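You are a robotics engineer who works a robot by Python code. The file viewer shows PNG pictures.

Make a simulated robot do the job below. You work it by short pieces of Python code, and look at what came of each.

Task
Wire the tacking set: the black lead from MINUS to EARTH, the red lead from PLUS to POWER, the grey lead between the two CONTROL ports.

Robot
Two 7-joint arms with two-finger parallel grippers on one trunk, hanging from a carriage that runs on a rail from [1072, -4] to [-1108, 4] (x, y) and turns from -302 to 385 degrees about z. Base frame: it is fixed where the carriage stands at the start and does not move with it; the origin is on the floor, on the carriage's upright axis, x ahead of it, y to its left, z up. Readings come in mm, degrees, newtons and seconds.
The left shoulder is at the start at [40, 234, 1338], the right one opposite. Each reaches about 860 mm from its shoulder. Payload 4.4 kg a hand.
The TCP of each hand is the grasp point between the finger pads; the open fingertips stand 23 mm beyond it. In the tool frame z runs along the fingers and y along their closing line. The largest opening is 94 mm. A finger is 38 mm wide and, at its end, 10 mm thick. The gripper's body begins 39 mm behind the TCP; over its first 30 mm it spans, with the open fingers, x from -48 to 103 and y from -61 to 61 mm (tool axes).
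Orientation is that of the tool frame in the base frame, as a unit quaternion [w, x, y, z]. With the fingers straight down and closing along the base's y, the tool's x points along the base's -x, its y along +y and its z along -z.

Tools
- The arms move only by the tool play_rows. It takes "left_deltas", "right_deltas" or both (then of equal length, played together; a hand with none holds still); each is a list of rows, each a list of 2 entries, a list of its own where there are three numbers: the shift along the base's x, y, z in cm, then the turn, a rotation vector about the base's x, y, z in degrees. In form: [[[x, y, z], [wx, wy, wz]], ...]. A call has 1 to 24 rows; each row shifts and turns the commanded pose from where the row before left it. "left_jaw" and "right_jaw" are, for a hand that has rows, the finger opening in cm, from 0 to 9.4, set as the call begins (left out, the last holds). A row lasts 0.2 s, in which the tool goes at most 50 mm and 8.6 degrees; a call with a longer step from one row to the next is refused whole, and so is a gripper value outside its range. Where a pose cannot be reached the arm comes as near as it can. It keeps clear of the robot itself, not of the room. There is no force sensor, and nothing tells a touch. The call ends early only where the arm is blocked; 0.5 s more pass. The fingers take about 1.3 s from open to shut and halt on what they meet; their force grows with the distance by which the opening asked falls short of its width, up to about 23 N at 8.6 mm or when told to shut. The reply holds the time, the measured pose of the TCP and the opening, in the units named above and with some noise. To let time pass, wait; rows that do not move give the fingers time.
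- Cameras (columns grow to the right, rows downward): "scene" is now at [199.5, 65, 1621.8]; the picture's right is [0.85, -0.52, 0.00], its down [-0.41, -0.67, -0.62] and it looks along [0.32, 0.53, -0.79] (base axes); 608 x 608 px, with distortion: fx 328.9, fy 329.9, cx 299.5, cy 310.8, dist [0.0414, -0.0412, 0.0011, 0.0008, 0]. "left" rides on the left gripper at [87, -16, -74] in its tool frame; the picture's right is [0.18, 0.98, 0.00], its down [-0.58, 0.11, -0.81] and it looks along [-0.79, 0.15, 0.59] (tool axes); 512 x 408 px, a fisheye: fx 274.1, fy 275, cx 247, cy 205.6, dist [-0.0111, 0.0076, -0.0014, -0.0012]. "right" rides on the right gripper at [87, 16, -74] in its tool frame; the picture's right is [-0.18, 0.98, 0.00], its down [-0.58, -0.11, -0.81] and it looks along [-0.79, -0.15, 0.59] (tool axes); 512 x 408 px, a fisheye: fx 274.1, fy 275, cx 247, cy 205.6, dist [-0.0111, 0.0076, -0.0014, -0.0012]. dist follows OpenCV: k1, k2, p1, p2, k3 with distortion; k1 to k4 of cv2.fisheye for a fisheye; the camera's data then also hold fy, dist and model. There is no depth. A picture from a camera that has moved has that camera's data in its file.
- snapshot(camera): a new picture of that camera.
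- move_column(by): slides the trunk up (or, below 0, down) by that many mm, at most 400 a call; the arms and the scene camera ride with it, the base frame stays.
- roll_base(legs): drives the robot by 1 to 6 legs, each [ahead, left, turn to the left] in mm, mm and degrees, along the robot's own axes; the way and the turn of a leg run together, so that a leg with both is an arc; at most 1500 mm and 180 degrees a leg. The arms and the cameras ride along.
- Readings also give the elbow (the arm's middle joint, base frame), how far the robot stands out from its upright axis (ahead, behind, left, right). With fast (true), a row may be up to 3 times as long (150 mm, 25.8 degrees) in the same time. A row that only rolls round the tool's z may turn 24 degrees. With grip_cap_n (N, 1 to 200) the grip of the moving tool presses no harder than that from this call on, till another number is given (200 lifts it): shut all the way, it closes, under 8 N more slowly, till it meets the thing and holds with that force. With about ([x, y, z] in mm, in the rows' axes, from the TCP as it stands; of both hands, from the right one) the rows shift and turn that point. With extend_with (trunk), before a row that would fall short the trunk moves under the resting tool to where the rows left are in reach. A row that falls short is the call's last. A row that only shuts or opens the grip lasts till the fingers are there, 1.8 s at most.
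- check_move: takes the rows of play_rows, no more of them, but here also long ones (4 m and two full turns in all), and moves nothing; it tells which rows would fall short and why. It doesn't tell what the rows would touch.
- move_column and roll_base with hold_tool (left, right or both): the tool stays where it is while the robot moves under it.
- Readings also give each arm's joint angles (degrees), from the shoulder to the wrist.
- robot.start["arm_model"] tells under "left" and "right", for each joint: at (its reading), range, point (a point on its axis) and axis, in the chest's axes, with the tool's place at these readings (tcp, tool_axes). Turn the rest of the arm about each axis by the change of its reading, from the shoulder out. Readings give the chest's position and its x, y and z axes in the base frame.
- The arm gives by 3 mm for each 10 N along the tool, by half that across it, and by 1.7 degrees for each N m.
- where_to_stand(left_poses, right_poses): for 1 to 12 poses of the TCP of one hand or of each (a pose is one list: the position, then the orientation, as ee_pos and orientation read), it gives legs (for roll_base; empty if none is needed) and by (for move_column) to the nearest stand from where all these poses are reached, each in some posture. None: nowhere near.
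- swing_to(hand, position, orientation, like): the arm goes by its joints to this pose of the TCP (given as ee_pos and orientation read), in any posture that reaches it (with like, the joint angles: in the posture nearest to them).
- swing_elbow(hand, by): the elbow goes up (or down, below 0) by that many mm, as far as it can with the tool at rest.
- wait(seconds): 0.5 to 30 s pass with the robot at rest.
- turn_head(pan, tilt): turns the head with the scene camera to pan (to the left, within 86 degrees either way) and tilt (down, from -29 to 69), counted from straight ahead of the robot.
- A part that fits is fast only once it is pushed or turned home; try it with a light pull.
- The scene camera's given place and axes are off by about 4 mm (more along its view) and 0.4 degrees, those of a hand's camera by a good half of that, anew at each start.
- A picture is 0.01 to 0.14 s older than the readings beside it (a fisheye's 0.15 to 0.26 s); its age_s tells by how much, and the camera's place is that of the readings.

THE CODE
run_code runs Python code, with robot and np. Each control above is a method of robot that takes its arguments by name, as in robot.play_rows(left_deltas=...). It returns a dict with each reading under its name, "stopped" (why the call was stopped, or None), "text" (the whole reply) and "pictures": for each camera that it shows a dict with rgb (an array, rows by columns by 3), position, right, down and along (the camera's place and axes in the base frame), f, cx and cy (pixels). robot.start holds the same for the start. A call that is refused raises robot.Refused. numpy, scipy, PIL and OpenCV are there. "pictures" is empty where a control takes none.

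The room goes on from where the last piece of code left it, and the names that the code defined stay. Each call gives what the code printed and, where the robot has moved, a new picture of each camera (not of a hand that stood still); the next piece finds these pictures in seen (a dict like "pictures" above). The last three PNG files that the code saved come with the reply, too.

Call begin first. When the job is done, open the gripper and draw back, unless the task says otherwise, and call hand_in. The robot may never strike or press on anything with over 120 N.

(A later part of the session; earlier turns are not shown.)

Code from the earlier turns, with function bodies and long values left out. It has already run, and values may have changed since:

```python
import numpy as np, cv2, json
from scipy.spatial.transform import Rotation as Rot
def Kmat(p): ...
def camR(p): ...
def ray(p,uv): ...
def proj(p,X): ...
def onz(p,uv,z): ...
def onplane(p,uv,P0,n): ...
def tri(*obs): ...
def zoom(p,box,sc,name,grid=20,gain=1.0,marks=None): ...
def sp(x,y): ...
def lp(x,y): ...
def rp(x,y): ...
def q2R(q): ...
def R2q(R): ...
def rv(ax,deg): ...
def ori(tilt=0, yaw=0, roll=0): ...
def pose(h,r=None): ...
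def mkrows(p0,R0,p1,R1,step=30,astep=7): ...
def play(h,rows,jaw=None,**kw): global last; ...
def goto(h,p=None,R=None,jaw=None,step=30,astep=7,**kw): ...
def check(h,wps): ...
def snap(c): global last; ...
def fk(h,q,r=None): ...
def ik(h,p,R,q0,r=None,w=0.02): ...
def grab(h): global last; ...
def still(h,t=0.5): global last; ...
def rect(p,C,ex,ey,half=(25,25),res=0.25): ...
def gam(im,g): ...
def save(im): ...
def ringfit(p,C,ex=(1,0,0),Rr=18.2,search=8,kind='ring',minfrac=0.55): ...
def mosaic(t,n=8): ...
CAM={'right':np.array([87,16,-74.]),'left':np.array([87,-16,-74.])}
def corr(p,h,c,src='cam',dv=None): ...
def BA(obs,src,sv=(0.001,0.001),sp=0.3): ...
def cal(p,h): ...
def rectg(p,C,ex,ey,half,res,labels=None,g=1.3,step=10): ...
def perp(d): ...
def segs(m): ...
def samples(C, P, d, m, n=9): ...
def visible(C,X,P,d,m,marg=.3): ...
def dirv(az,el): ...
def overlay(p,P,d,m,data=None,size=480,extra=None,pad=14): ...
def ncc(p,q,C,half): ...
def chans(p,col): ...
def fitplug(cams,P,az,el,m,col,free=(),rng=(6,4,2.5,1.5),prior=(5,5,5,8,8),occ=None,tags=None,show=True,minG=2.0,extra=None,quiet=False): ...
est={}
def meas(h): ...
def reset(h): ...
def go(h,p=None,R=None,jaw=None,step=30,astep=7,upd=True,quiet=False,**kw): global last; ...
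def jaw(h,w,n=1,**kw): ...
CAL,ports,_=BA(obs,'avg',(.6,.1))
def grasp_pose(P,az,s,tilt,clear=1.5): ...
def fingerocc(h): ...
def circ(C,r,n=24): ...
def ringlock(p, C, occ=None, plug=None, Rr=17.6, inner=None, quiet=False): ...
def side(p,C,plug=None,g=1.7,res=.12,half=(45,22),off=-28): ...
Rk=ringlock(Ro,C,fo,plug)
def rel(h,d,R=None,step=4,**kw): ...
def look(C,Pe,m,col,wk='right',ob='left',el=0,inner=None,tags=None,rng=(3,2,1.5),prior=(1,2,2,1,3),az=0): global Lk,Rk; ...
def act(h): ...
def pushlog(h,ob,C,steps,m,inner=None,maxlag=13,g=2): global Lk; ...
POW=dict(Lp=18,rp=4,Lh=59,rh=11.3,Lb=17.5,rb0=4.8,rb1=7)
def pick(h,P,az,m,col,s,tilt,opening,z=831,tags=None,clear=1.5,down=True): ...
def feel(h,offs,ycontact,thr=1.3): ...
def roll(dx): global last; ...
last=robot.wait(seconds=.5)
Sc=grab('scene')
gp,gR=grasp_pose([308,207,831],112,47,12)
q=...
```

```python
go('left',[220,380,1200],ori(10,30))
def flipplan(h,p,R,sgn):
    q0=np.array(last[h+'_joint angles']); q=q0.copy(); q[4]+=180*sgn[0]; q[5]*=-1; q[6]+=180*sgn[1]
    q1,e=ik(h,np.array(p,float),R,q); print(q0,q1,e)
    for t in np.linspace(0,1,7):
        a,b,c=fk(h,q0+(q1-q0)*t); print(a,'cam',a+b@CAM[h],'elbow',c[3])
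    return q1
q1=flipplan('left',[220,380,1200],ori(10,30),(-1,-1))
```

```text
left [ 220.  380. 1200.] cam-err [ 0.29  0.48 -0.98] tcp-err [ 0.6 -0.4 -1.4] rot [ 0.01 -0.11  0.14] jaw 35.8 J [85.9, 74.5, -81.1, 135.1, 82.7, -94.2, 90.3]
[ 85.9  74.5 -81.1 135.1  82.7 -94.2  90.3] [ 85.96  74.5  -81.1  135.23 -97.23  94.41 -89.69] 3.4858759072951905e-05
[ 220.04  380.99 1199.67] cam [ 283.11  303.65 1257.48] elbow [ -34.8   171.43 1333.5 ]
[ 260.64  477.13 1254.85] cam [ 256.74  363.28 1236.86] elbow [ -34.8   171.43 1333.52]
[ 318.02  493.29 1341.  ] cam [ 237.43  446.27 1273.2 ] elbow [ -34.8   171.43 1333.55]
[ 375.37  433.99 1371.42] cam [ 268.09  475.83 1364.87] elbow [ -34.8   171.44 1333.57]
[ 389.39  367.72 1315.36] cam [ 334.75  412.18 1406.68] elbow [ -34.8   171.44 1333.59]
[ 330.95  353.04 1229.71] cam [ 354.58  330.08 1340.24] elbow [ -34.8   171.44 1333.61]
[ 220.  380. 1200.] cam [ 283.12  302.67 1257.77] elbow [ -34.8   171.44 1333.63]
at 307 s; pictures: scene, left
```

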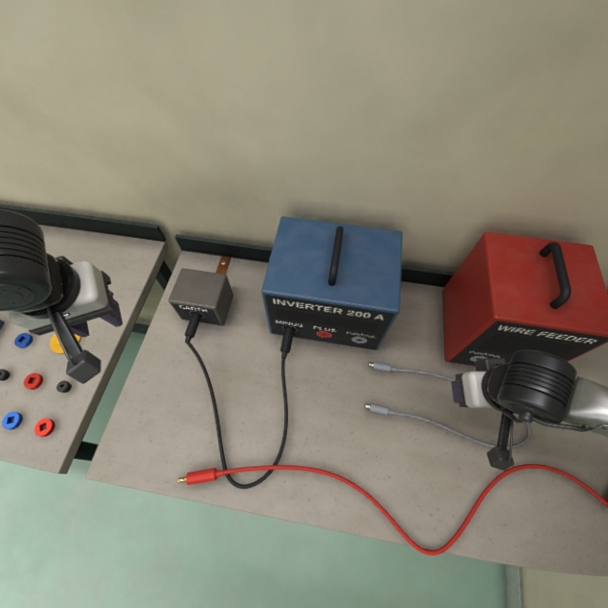

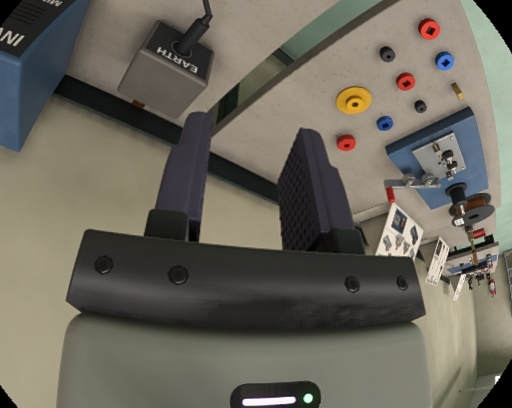

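```python
last=robot.swing_to(hand='left',position=[220,380,1200],orientation=R2q(ori(10,30)),like=q1.tolist()); print(last['left_joint angles'],last['stopped'])
roll(-90)
gp,gR=grasp_pose([306,199,831],109,47,12)
check('left',[([300,280,1000],ori(12,80)),(gp+[0,0,70],gR),(gp,gR),(gp+[0,0,100],gR),([545,460,900],ori(12,0)),([545,510,897],ori(12,0))])
q=np.array(last['left_joint angles'])
for p,R in [([300,280,1000],ori(12,80)),(gp+[0,0,70],gR),(gp,gR),([545,460,900],ori(12,0))]:
    q,e=ik('left',np.array(p),R,q); print(q,e)
```

```text
[87.3, 74.6, -81.5, 135.1, -96.3, 94.7, -90.0] None
[462.2, 0.3, 89.8] None [1008.7, 244.0, 1290.4]
[ 130.48  380.44 1200.69] [ 730.43  420.4  1020.16]
every row is in reach
[  52.76   41.17  -89.01  138.33 -127.26  106.81   -4.54] 0.018271236795586055
[  36.09   32.24  -89.83  130.62 -138.39  107.74   25.27] 0.0054419123683437836
[  33.01   31.78  -93.54  120.13 -144.53   98.18   21.21] 0.002044989179966771
[  63.06    3.44 -101.14   81.91 -128.2    74.16  -91.73] 0.025947248155079913
at 314 s; pictures: scene, right, left
```

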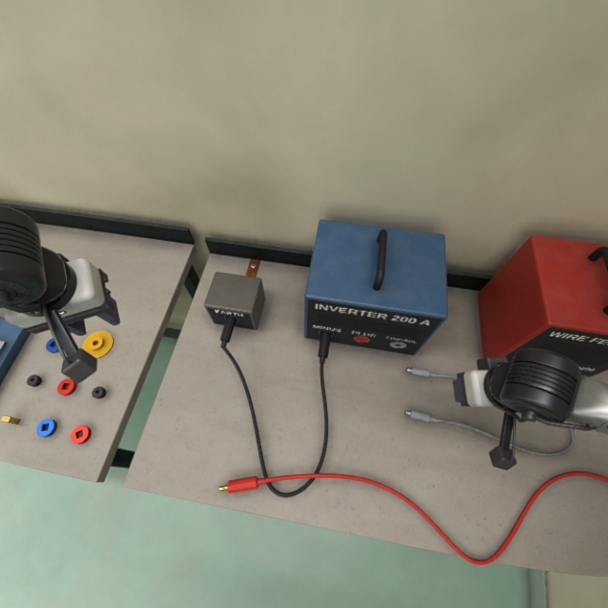

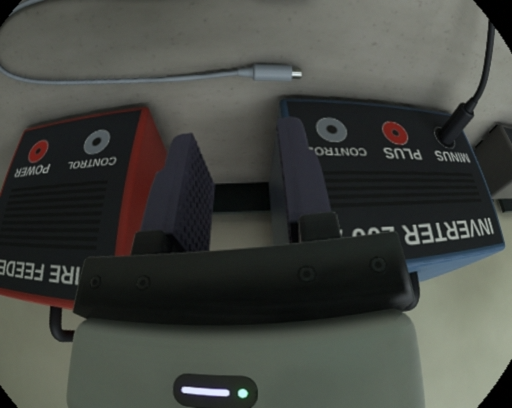

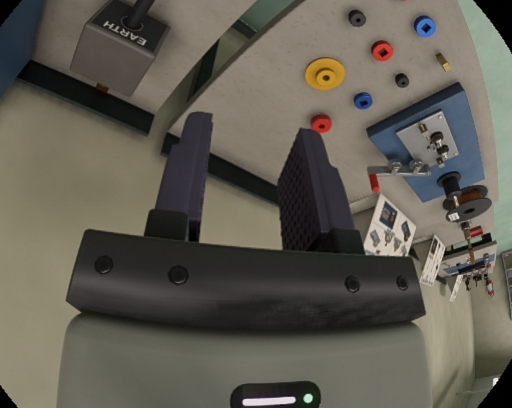

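```python
go('left',[300,280,1000],ori(12,80),jaw=3.2)
b=pick('left',[306,199,831],109,POW,'red',47,12,3.2)
```

```text
left [ 300.  280. 1000.] cam-err [ 1.05  0.44 -1.46] tcp-err [ 0.9 -0.4 -1.1] rot [-0.05  0.02 -0.17] jaw 32.2 J [59.5, 40.8, -96.4, 138.5, -125.1, 102.3, -1.0]
left [350.44 214.3  917.95] cam-err [ 0.93  0.82 -0.49] tcp-err [ 1.66 -0.7  -0.75] rot [-0.02  0.09 -0.05] jaw 32.2 J [45.9, 31.3, -100.5, 130.6, -133.8, 101.3, 32.5]
left [350.44 214.3  879.95] cam-err [0.05 0.56 0.11] tcp-err [-1.04  0.4  -0.25] rot [-0.04  0.14 -0.22] jaw 32.2 J [43.7, 31.3, -102.5, 125.2, -137.5, 96.7, 29.8]
P [306.69 198.44 832.42] az 107.6 el -0.6 tip [289.53 192.98 832.23] {} sd [0.31 0.15 0.24 0.11 0.26] n [48, 40] cost/n 2.00
at 320 s; pictures: scene, left, p050.png
```

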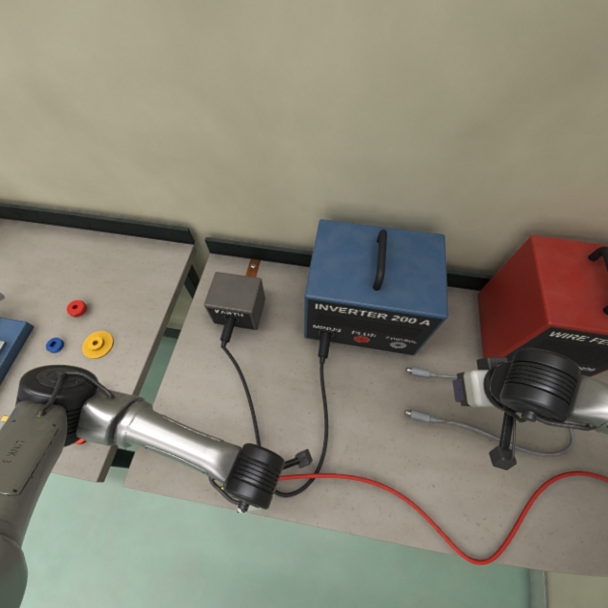

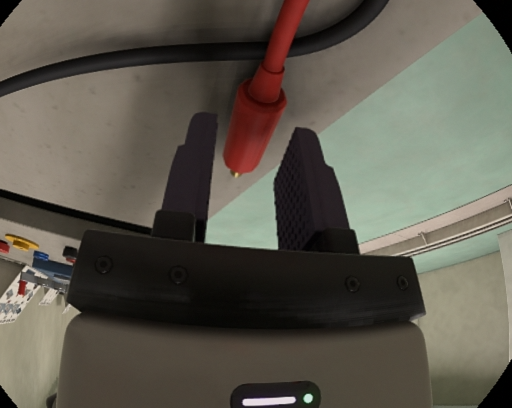

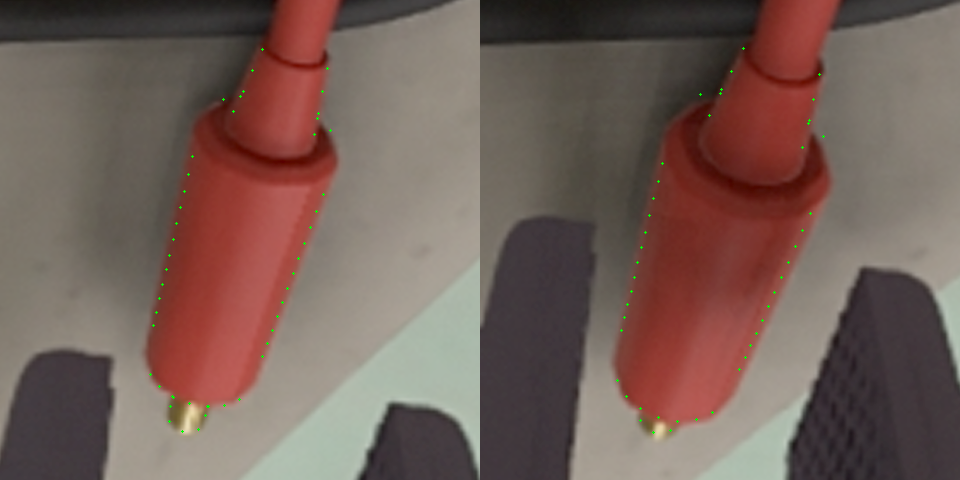

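```python
gp,gR=grasp_pose([306.5,198.5,831],107.8,47,12)
go('left',gp,gR,step=8)
jaw('left',0,grip_cap_n=200)
G1=still('left')
go('left',gp+[0,0,50],gR,step=10)
go('left',[380,370,980],ori(12,60),step=12,astep=4)
```

```text
left [351.25 212.87 847.95] cam-err [0.05 1.1  1.12] tcp-err [-0.55 -0.67 -0.85] rot [-0.07  0.13 -0.12] jaw 32.2 J [41.9, 30.4, -104.3, 120.4, -140.4, 93.1, 27.6]
left jaw 22.4
left [351.25 212.87 897.95] cam-err [-0.29 -0.26 -0.25] tcp-err [-0.45 -0.77 -0.25] rot [-0.08  0.15 -0.02] jaw 22.4 J [44.5, 31.2, -101.7, 128.0, -136.2, 99.2, 30.2]
left [380. 370. 980.] cam-err [-0.26  0.58  1.73] tcp-err [-0.6 -0.6 -0.9] rot [-0.2   0.09  0.25] jaw 22.4 J [68.2, 26.9, -100.9, 119.1, -121.9, 93.2, -23.3]
at 328 s; pictures: scene, left
```

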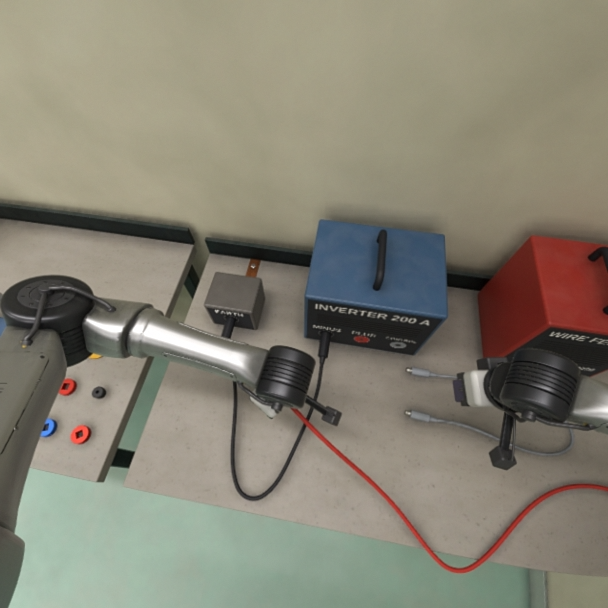

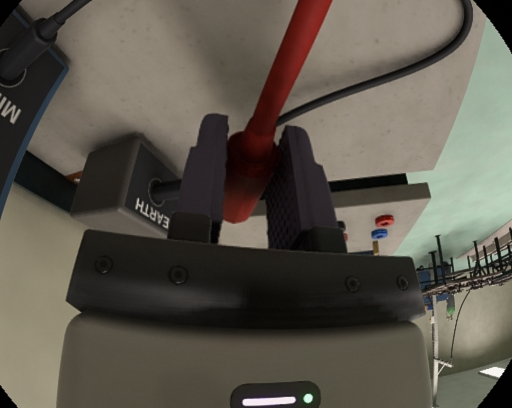

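```python
go('right',[800,420,1020],ori(12,30))
go('left',[440,445,970],ori(12,20),step=12,astep=4)
C=ports['plus']
go('left',[C[0]-1,455,950],ori(12,0),step=10,astep=4)
go('left',[C[0]-1,461,895.8],ori(12,0),step=10,astep=4)
robot.turn_head(pan=-15,tilt=62)
```

```text
right [ 800.  420. 1020.] cam-err [ 0.11 -0.44  0.37] tcp-err [0.7 0.2 2.6] rot [-0.06  0.43 -0.  ] jaw 35.7 J [83.3, 70.5, -109.7, 120.4, -111.2, 57.7, -154.6]
left [440. 445. 970.] cam-err [0.99 0.55 1.15] tcp-err [ 0.1 -0.1 -0.5] rot [-0.03  0.1   0.2 ] jaw 22.7 J [73.9, 18.5, -105.0, 104.2, -121.7, 79.6, -66.6]
left [544.46 455.   950.  ] cam-err [0.64 0.77 1.5 ] tcp-err [0.44 1.3  0.7 ] rot [-0.13  0.07 -0.04] jaw 22.7 J [72.9, 3.7, -106.3, 89.0, -119.9, 73.6, -85.7]
left [544.46 461.   895.8 ] cam-err [-0.27  0.98 -0.06] tcp-err [-0.96 -0.9  -1.1 ] rot [-0.11  0.09  0.01] jaw 22.7 J [68.2, 2.0, -109.0, 81.3, -122.8, 68.4, -88.1]
at 337 s; pictures: scene, right, left
```

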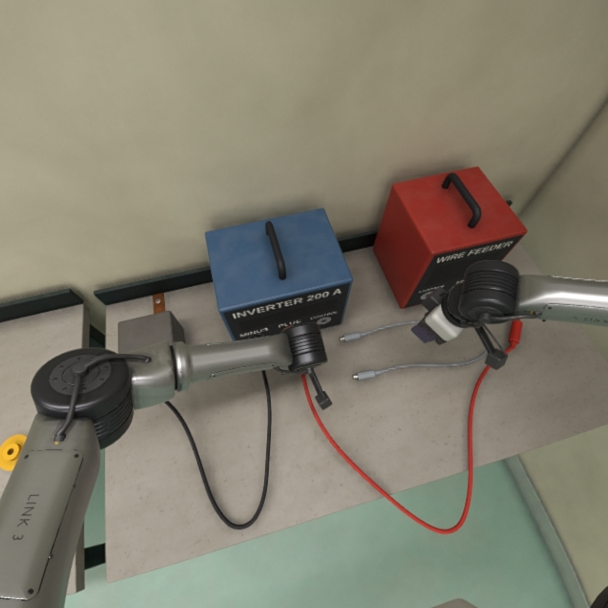

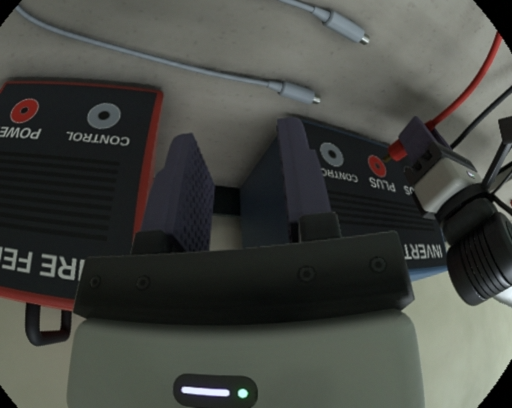

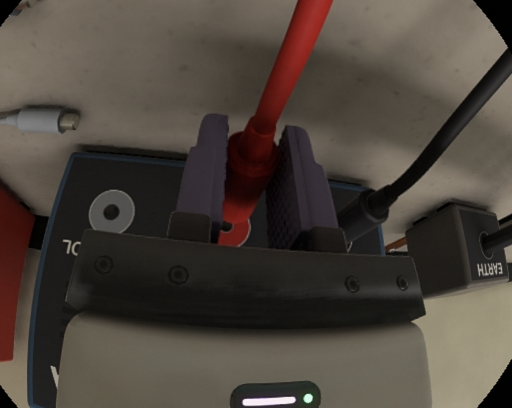

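```python
go('right',[820,400,1210],ori(10,20))
q1=flipplan('right',[820,400,1210],ori(10,20),(1,1))
```

```text
right [ 820.  400. 1210.] cam-err [ 0.11 -0.72 -0.12] tcp-err [-0.6  0.3 -0.1] rot [0.26 0.04 0.11] jaw 35.7 J [99.4, 78.5, -94.5, 128.6, -90.8, 83.6, -150.1]
[  99.4   78.5  -94.5  128.6  -90.8   83.6 -150.1] [ 99.48  78.36 -94.47 128.43  89.52 -83.91  29.93] 8.847882745579039e-05
[ 820.1   400.03 1209.36] cam [ 838.9   301.66 1266.56] elbow [1057.98  138.97 1352.11]
[ 719.72  392.28 1251.58] cam [ 736.07  303.86 1323.8 ] elbow [1057.94  139.11 1352.16]
[ 679.05  419.58 1331.98] cam [ 720.    371.33 1428.4 ] elbow [1057.9   139.26 1352.21]
[ 706.42  478.01 1376.39] cam [ 798.27  466.93 1445.24] elbow [1057.85  139.4  1352.26]
[ 764.2   519.24 1343.51] cam [ 875.03  487.89 1349.5 ] elbow [1057.81  139.54 1352.32]
[ 806.54  493.92 1263.57] cam [ 880.08  405.16 1259.73] elbow [1057.77  139.69 1352.37]
[ 820.  400. 1210.] cam [ 838.66  301.94 1267.77] elbow [1057.73  139.83 1352.42]
at 339 s; pictures: scene, right
```

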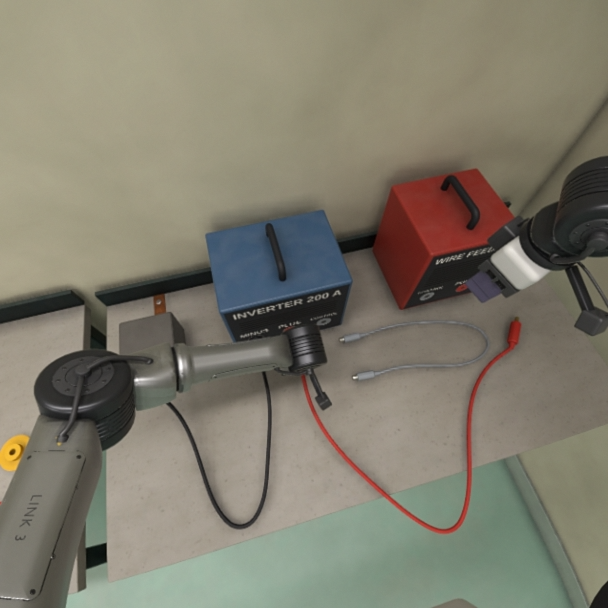

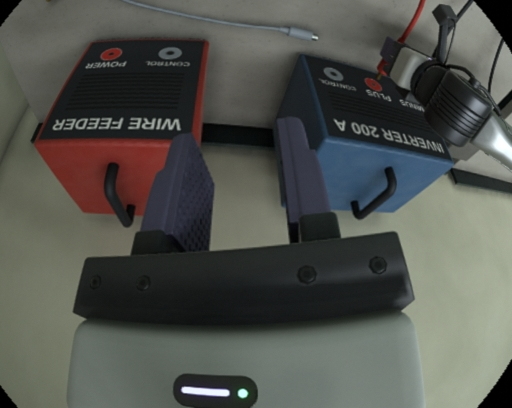

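```python
last=robot.swing_to(hand='right',position=[820,400,1210],orientation=R2q(ori(10,20)),like=q1.tolist()); print(last['right_joint angles'],last['stopped'])
last=robot.wait(seconds=.5); reset('right'); reset('left')
check('right',[([720,440,1000],ori(18,65)),([680,465,905],ori(22,72))])
go('right',[720,440,1000],ori(18,65),jaw=9.4)
go('right',[680,465,905],ori(22,72),step=20)
Pe=est['left'][0]+[1,47,-15.3]
f=look(C,Pe,POW,'red',wk='left',ob='right')
```

```text
[96.6, 78.6, -91.6, 128.7, 89.1, -84.2, 29.8] None
every row is in reach
right [ 720.  440. 1000.] cam-err [ 0.98 -0.37 -0.66] tcp-err [0.7 0.9 1.6] rot [-0.15  0.06 -0.46] jaw 93.7 J [74.9, 60.4, -103.4, 115.2, 73.4, -51.8, -7.0]
right [680. 465. 905.] cam-err [-0.22 -1.13  1.32] tcp-err [-0.3  0.6  0.2] rot [-0.03 -0.43  0.07] jaw 93.7 J [66.7, 49.2, -105.5, 100.3, 73.6, -40.5, -17.6]
ring at [1.48 0.   0.45] r 17.13 n 82 rms 0.13 shift [-0.34 -0.66 -0.15]
ring at [-0.39  0.    0.36] r 17.59 n 22 rms 0.09 shift [ 0.39 -0.09 -0.33]
P [544.5  512.63 880.54] az 0.2 el -1.7 tip [544.44 530.62 880.  ] {} sd [0.18 0.18 0.16 0.17 0.23] n [25, 23] cost/n 0.80
tip - port [ -1.01 -16.5   -0.44]  face - port [ -0.96 -34.49   0.09]
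at 349 s; pictures: scene, right, p051.png
```

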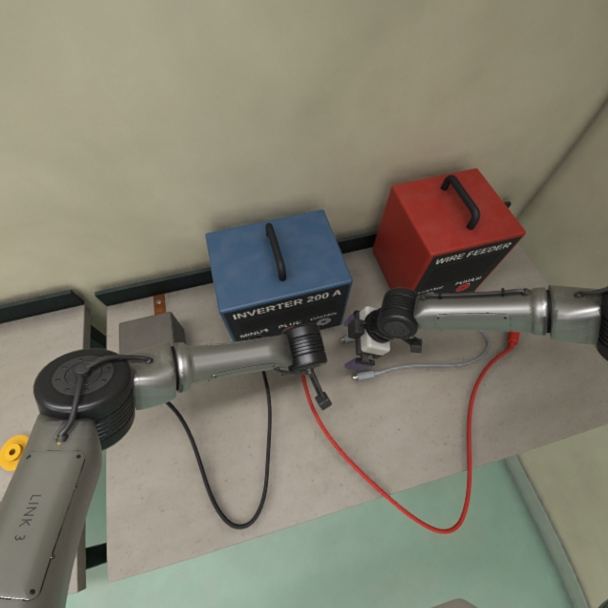

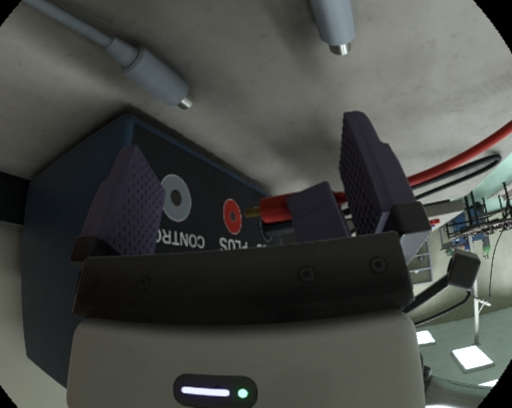

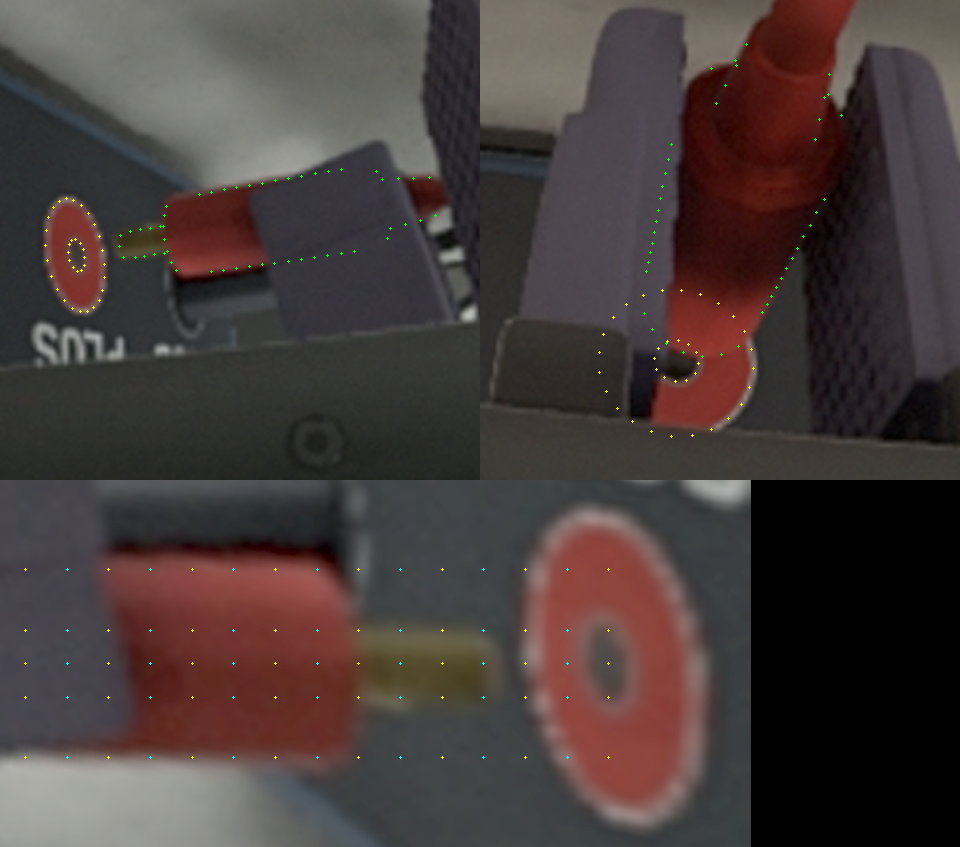

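```python
def relabout(h,pt,d,Rd,**kw):
    p0,R0,_=est[h]; pt=np.array(pt,float)
    return go(h,pt+Rd@(p0-pt)+np.array(d,float),Rd@R0,upd=False,step=4,**kw)
print(est['left'][0],Rot.from_matrix(est['left'][1]@ori(12).T).as_rotvec(degrees=True))
tip=f[0]+18*dirv(f[1],f[2])
relabout('left',tip,[0.4,12.5,0.4],rv([1,0,0],1.3))
RED=dict(POW,rh=11.8,Lh=61)
f=look(C,tip+[0.4,12.5-18,0.4],RED,'red',wk='left',ob='right')
save(zoom(Rk,(200,110,300,250),7,None,gain=1.6,marks=proj(Rk,np.vstack([f[0]+circ([0,0,0],11.8,36),f[0]+circ([0,-58,0],11.8,36),circ(C,17.6,36)]))))
```

```text
[543.75 461.59 896.15] [-0.1   0.09  0.03]
left [544.15 473.74 894.98] cam-err [ 1.52 -0.41  0.14] tcp-err [ 2.05 -1.24 -1.88] rot [ 0.27 -0.   -0.01] jaw 22.7 J [68.0, 1.1, -109.6, 78.7, -123.9, 67.1, -88.6]
ring at [1.36 0.   0.3 ] r 17.20 n 74 rms 0.10 shift [-0.33 -0.59 -0.03]
ring at [ 0.7   0.   -0.48] r 17.60 n 19 rms 0.01 shift [-0.71  0.1   0.45]
P [546.52 524.59 881.06] az -0.5 el 0.2 tip [546.69 542.59 881.13] {} sd [0.19 0.19 0.17 0.18 0.25] n [28, 21] cost/n 1.04
tip - port [ 1.23 -4.53  0.69]  face - port [  1.06 -22.53   0.62]
at 351 s; pictures: scene, left, p052.png, p053.png
```

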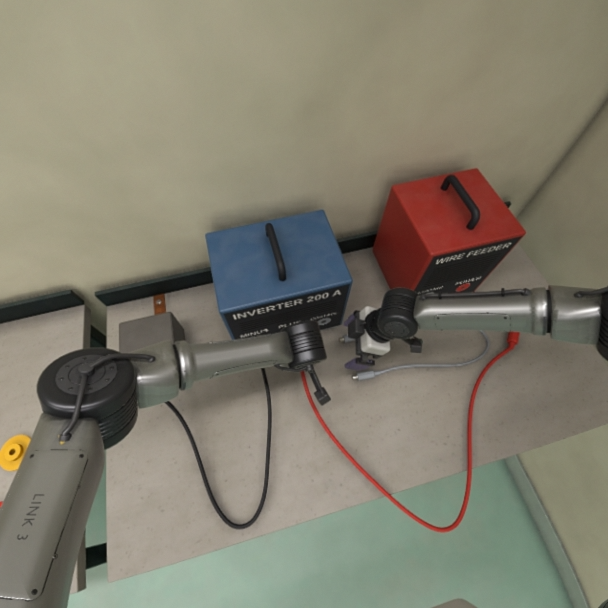

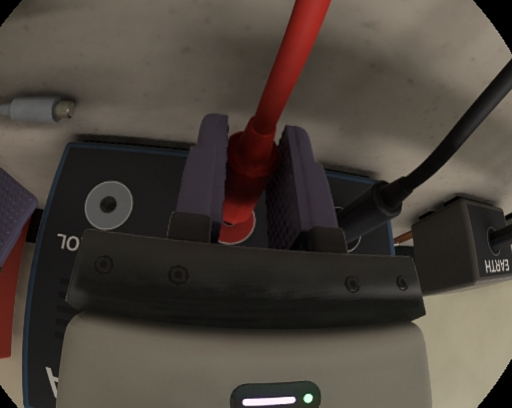

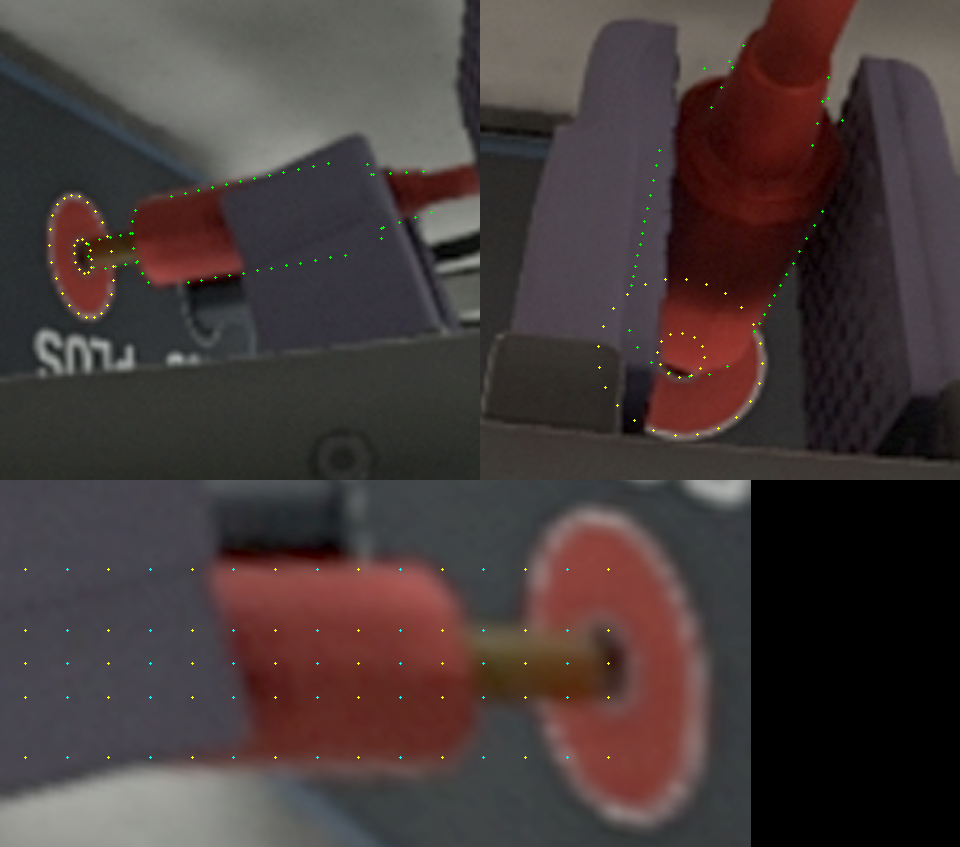

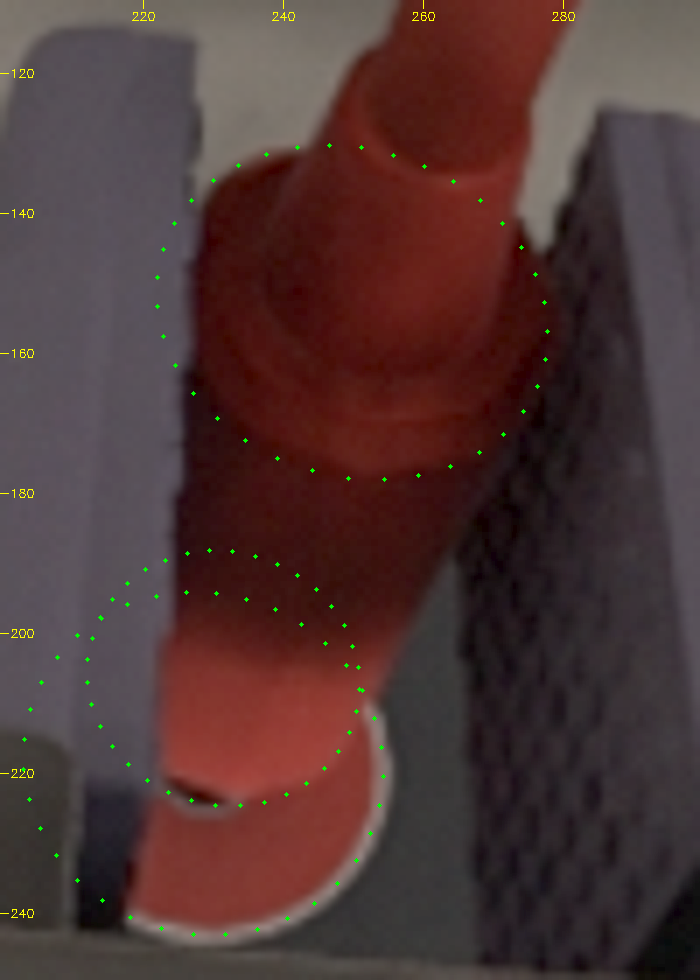

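```python
y0=est['left'][0][1]; 
rel('left',[-0.3,0,-0.1],quiet=True)
pushlog('left','right',C,[7.3],RED,g=1.5)
print('expected contact',y0+4.0)
```

```text
cmd y 481.0 act [545.04 476.66 895.53] lag [-1.18  4.38 -0.64] chest [461.9, -2.3, 1337.1] jaw 22.7 ringshift [-0.   -0.3  -0.65]
expected contact 477.7400353338601
at 353 s; pictures: scene, left, p054.png
```

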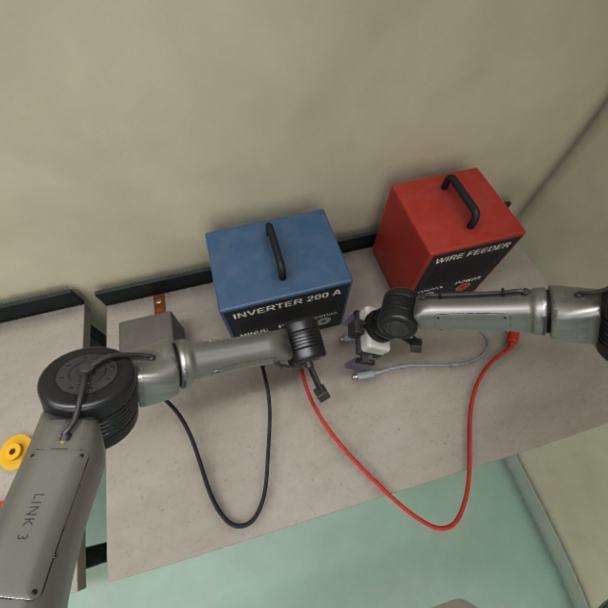

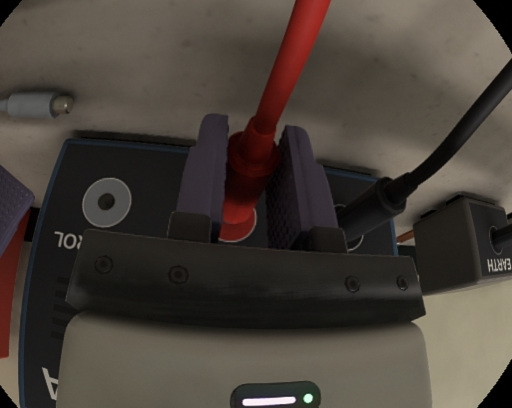

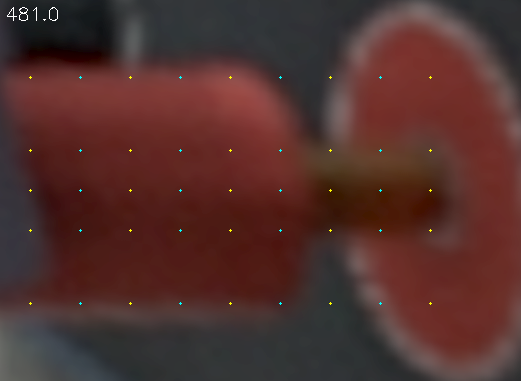

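```python
rel('left',[0,-1.3,0],quiet=True)
ring8=lambda r,a0=180:[(round(r*np.cos(np.radians(a0+45*i)),2),round(r*np.sin(np.radians(a0+45*i)),2)) for i in range(8)]
r=feel('left',ring8(1.4),476.8,1.9); print(r)
pushlog('left','right',C,[0.01],RED,g=1.5)
```

```text
(np.float64(-1.4), np.float64(0.0)) act [544.5  479.39 894.46] lag [-2.04  0.35  0.42]
True
cmd y 479.8 act [544.37 479.4  894.41] lag [-1.92  0.35  0.47] chest [461.1, -0.9, 1336.3] jaw 22.7 ringshift [-0.34 -0.47  0.27]
at 355 s; pictures: scene, p055.png
```

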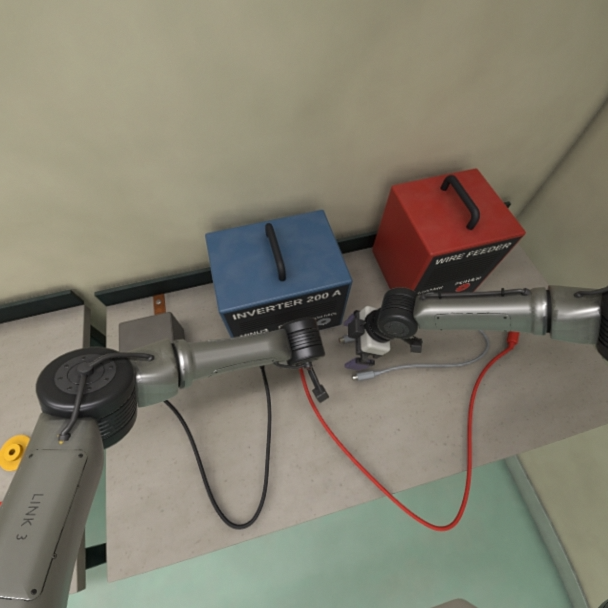

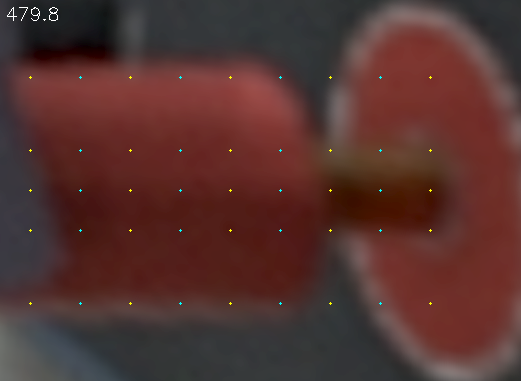

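```python
rel('left',[0.6,0,0],quiet=True)
pushlog('left','right',C,[8.2,6,4,2.2,2],RED,maxlag=11,g=1.5)
```

```text
cmd y 488.0 act [544.71 482.39 894.38] lag [-1.66  5.56  0.51] chest [462.0, -2.5, 1337.4] jaw 22.7 ringshift [-0.13 -0.01  0.49]
cmd y 494.0 act [545.23 489.27 894.14] lag [-2.17  4.68  0.75] chest [462.0, -2.6, 1337.4] jaw 22.7 ringshift [-0.08  0.01  0.34]
cmd y 498.0 act [544.99 489.73 895.41] lag [-1.94  8.22 -0.53] chest [462.7, -2.6, 1337.5] jaw 22.7 ringshift [-0.16 -0.39 -0.26]
cmd y 500.2 act [544.95 490.93 895.18] lag [-1.9   9.22 -0.3 ] chest [462.6, -3.0, 1337.5] jaw 22.7 ringshift [-0.1  -0.01  0.36]
cmd y 502.2 act [544.33 490.65 895.49] lag [-1.28 11.5  -0.61] chest [462.1, -4.8, 1336.5] jaw 22.7 ringshift [-0.4  -0.62  0.11]
at 362 s; pictures: scene, right, left, p056.png
```

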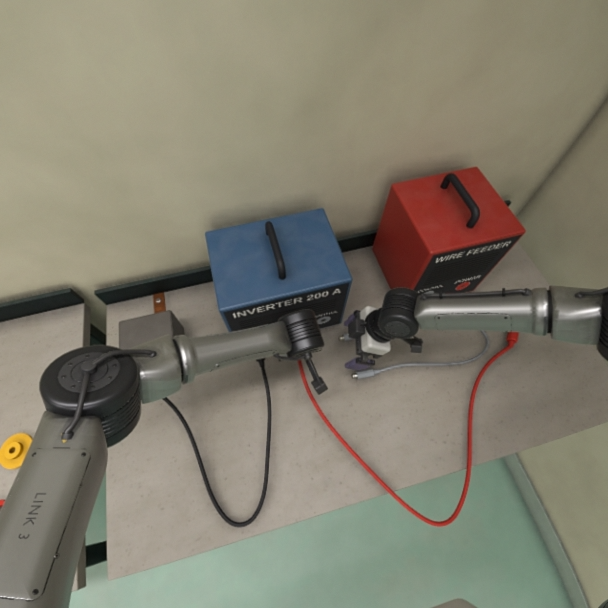

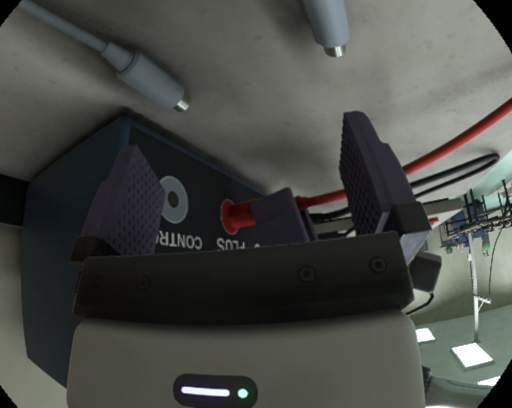

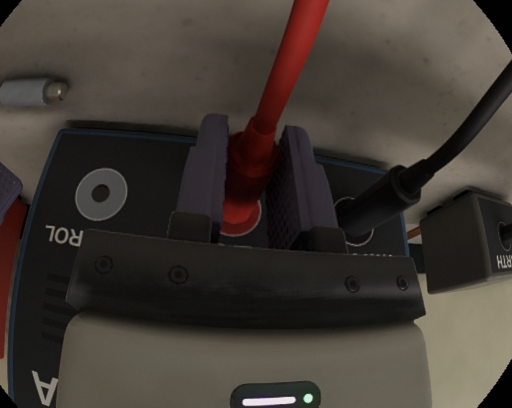

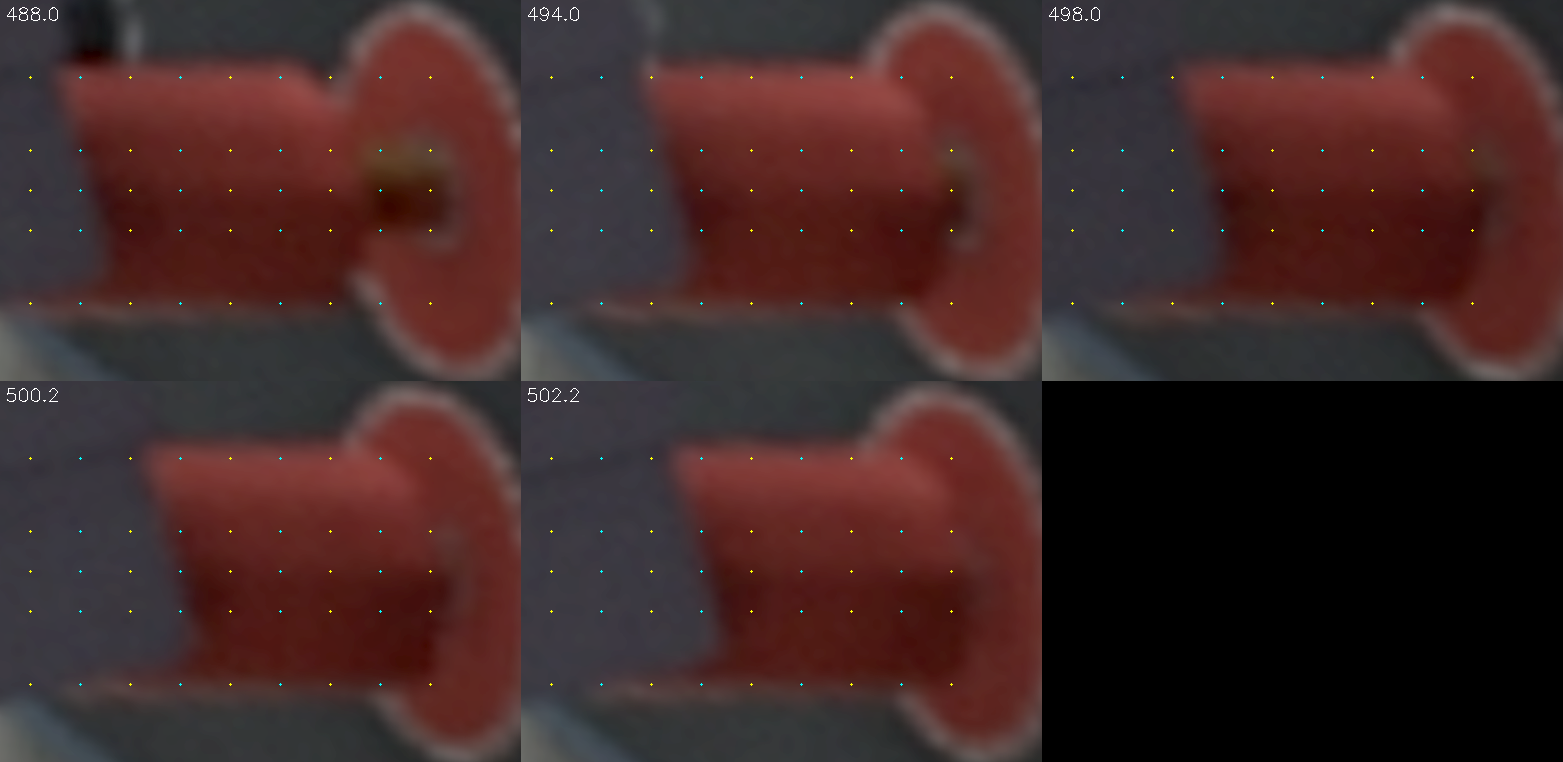

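```python
p0=est['left'][0].copy()
relabout('left',p0+[1,50,-15],[1.0,0,0.2],rv([1,0,0],-0.7))
pushlog('left','right',C,[0.01,1.5],RED,maxlag=12.5,g=1.5)
```

```text
left [544.05 502.34 895.69] cam-err [-0.01 -6.9   0.36] tcp-err [-0.25 -7.74 -1.79] rot [ 0.05 -0.14  0.2 ] jaw 22.7 J [68.4, 0.4, -108.6, 73.8, -120.8, 65.6, -93.5]
cmd y 502.3 act [543.96 495.09 895.23] lag [0.1  7.26 0.46] chest [462.1, -3.1, 1337.0] jaw 22.7 ringshift [-0.29 -0.57 -0.17]
cmd y 503.8 act [545.2  496.38 896.2 ] lag [-1.15  7.47 -0.51] chest [461.9, -3.2, 1337.0] jaw 22.7 ringshift [-0.38 -0.68 -0.08]
at 364 s; pictures: scene, left, p057.png
```

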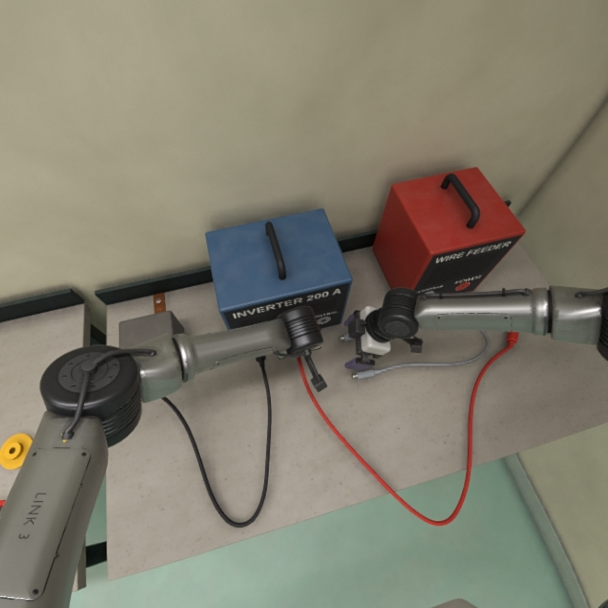

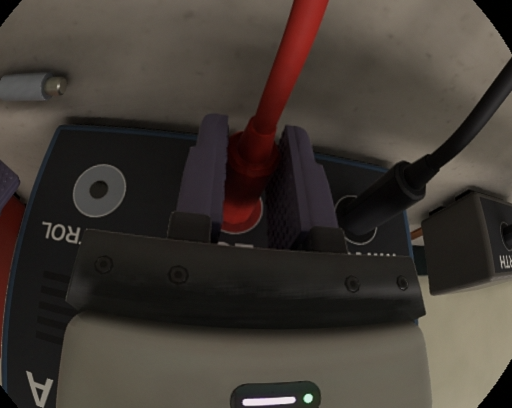

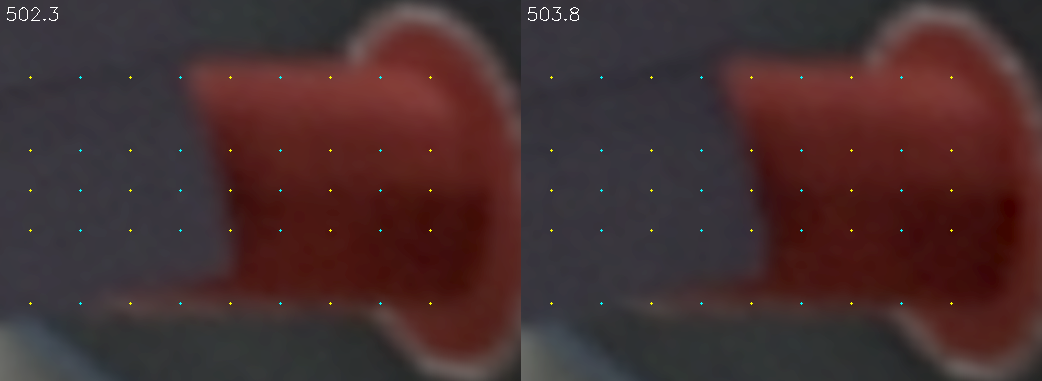

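```python
pushlog('left','right',C,[1.5,1.2,-10,-2.5,2.5],RED,maxlag=12.5,g=1.5)
```

```text
cmd y 505.3 act [545.19 496.42 896.16] lag [-1.13  8.93 -0.46] chest [461.9, -3.5, 1337.0] jaw 22.7 ringshift [-0.64 -1.11 -0.06]
cmd y 506.5 act [545.24 496.48 896.15] lag [-1.19 10.07 -0.46] chest [461.6, -3.9, 1337.9] jaw 22.7 ringshift [-0.62 -1.07 -0.07]
cmd y 496.5 act [544.13 495.11 895.29] lag [-0.07  1.44  0.41] chest [462.3, -1.1, 1336.8] jaw 22.7 ringshift [-0.27 -0.67 -0.43]
cmd y 494.0 act [544.1  495.06 895.21] lag [-0.05 -1.01  0.48] chest [462.3, -0.6, 1336.8] jaw 22.7 ringshift [-0.8  -0.92  1.04]
cmd y 496.5 act [544.56 495.79 895.65] lag [-0.51  0.76  0.04] chest [462.2, -1.1, 1336.8] jaw 22.7 ringshift [-0.39 -0.56  0.26]
at 370 s; pictures: scene, p058.png
```

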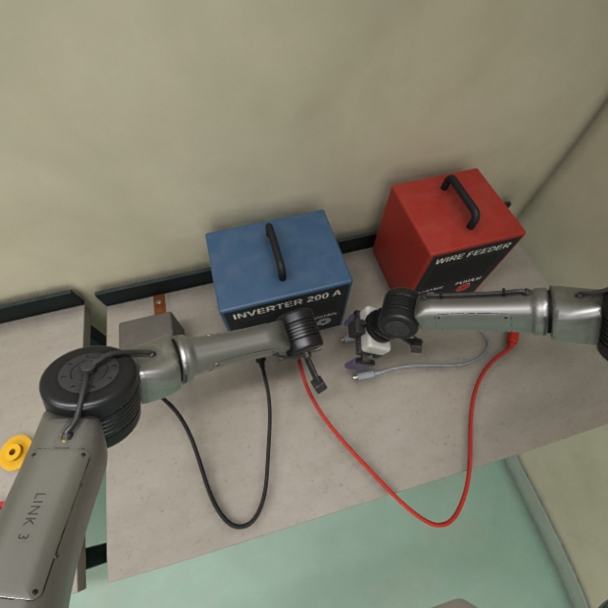

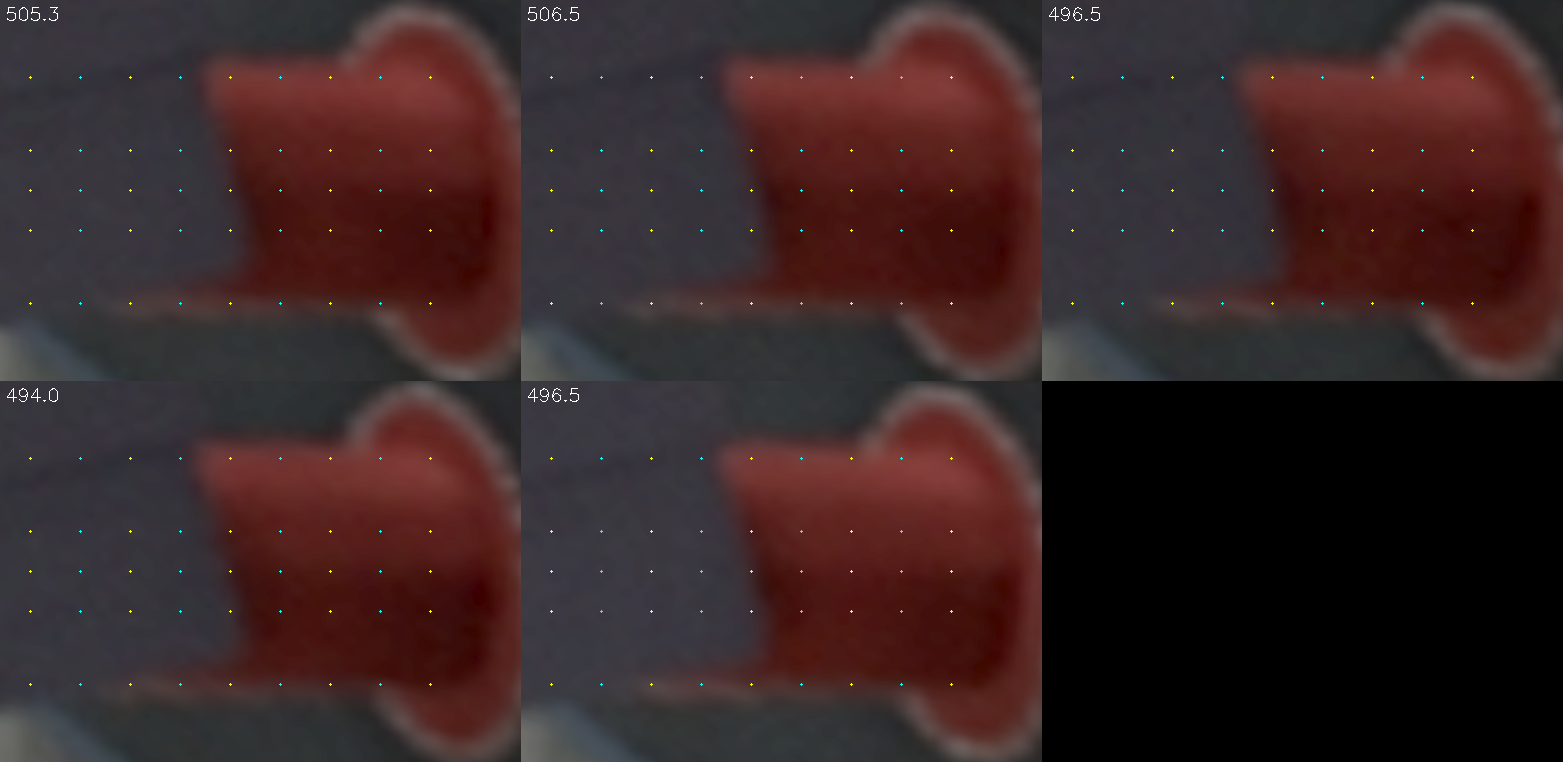

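```python
jaw('left',3.6)
rel('left',[0,-6,45],step=10)
Lo=cal(still('right'),'right'); Lk=ringlock(Lo,C,None,(C,dirv(0,0),RED)); save(side(Lk,C,res=.1,half=(55,22),off=-35,g=1.5))
go('left',[540,430,1030],ori(12,0))
go('right',[720,440,1000],ori(18,65))
go('right',[800,400,1050],ori(12,0))
roll(200)
robot.turn_head(pan=-15,tilt=62)
```

```text
left jaw 35.7
left [544.05 490.55 940.69] cam-err [ 0.17 -0.44  0.56] tcp-err [-0.05 -1.35 -1.19] rot [ 0.   -0.22  0.13] jaw 35.7 J [72.4, 2.3, -107.0, 81.0, -118.8, 69.7, -91.0]
ring at [ 1.26  0.   -0.08] r 17.32 n 58 rms 0.08 shift [-0.38 -0.51  0.31]
left [ 540.  430. 1030.] cam-err [ 0.98 -0.03  0.87] tcp-err [ 0.6 -0.5 -0.1] rot [0.15 0.01 0.18] jaw 35.7 J [79.7, 5.8, -103.4, 100.7, -115.3, 80.0, -79.7]
right [ 720.  440. 1000.] cam-err [ 1.92 -0.07 -0.8 ] tcp-err [1.3 0.7 1.2] rot [-0.06  0.16 -0.09] jaw 93.7 J [75.7, 60.6, -103.8, 115.3, 74.1, -51.7, -7.6]
right [ 800.  400. 1050.] cam-err [-1.64  0.46  0.03] tcp-err [-2.5  1.2  1.6] rot [-0.09  0.09 -0.14] jaw 93.7 J [76.0, 72.6, -97.9, 127.5, 62.7, -69.5, 60.3]
[660.7, -5.1, 89.6] None [1245.9, 167.0, 1297.0]
[ 741.59  427.95 1029.36] [ 998.75  400.54 1050.6 ]
at 381 s; pictures: scene, right, left, p059.png
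```

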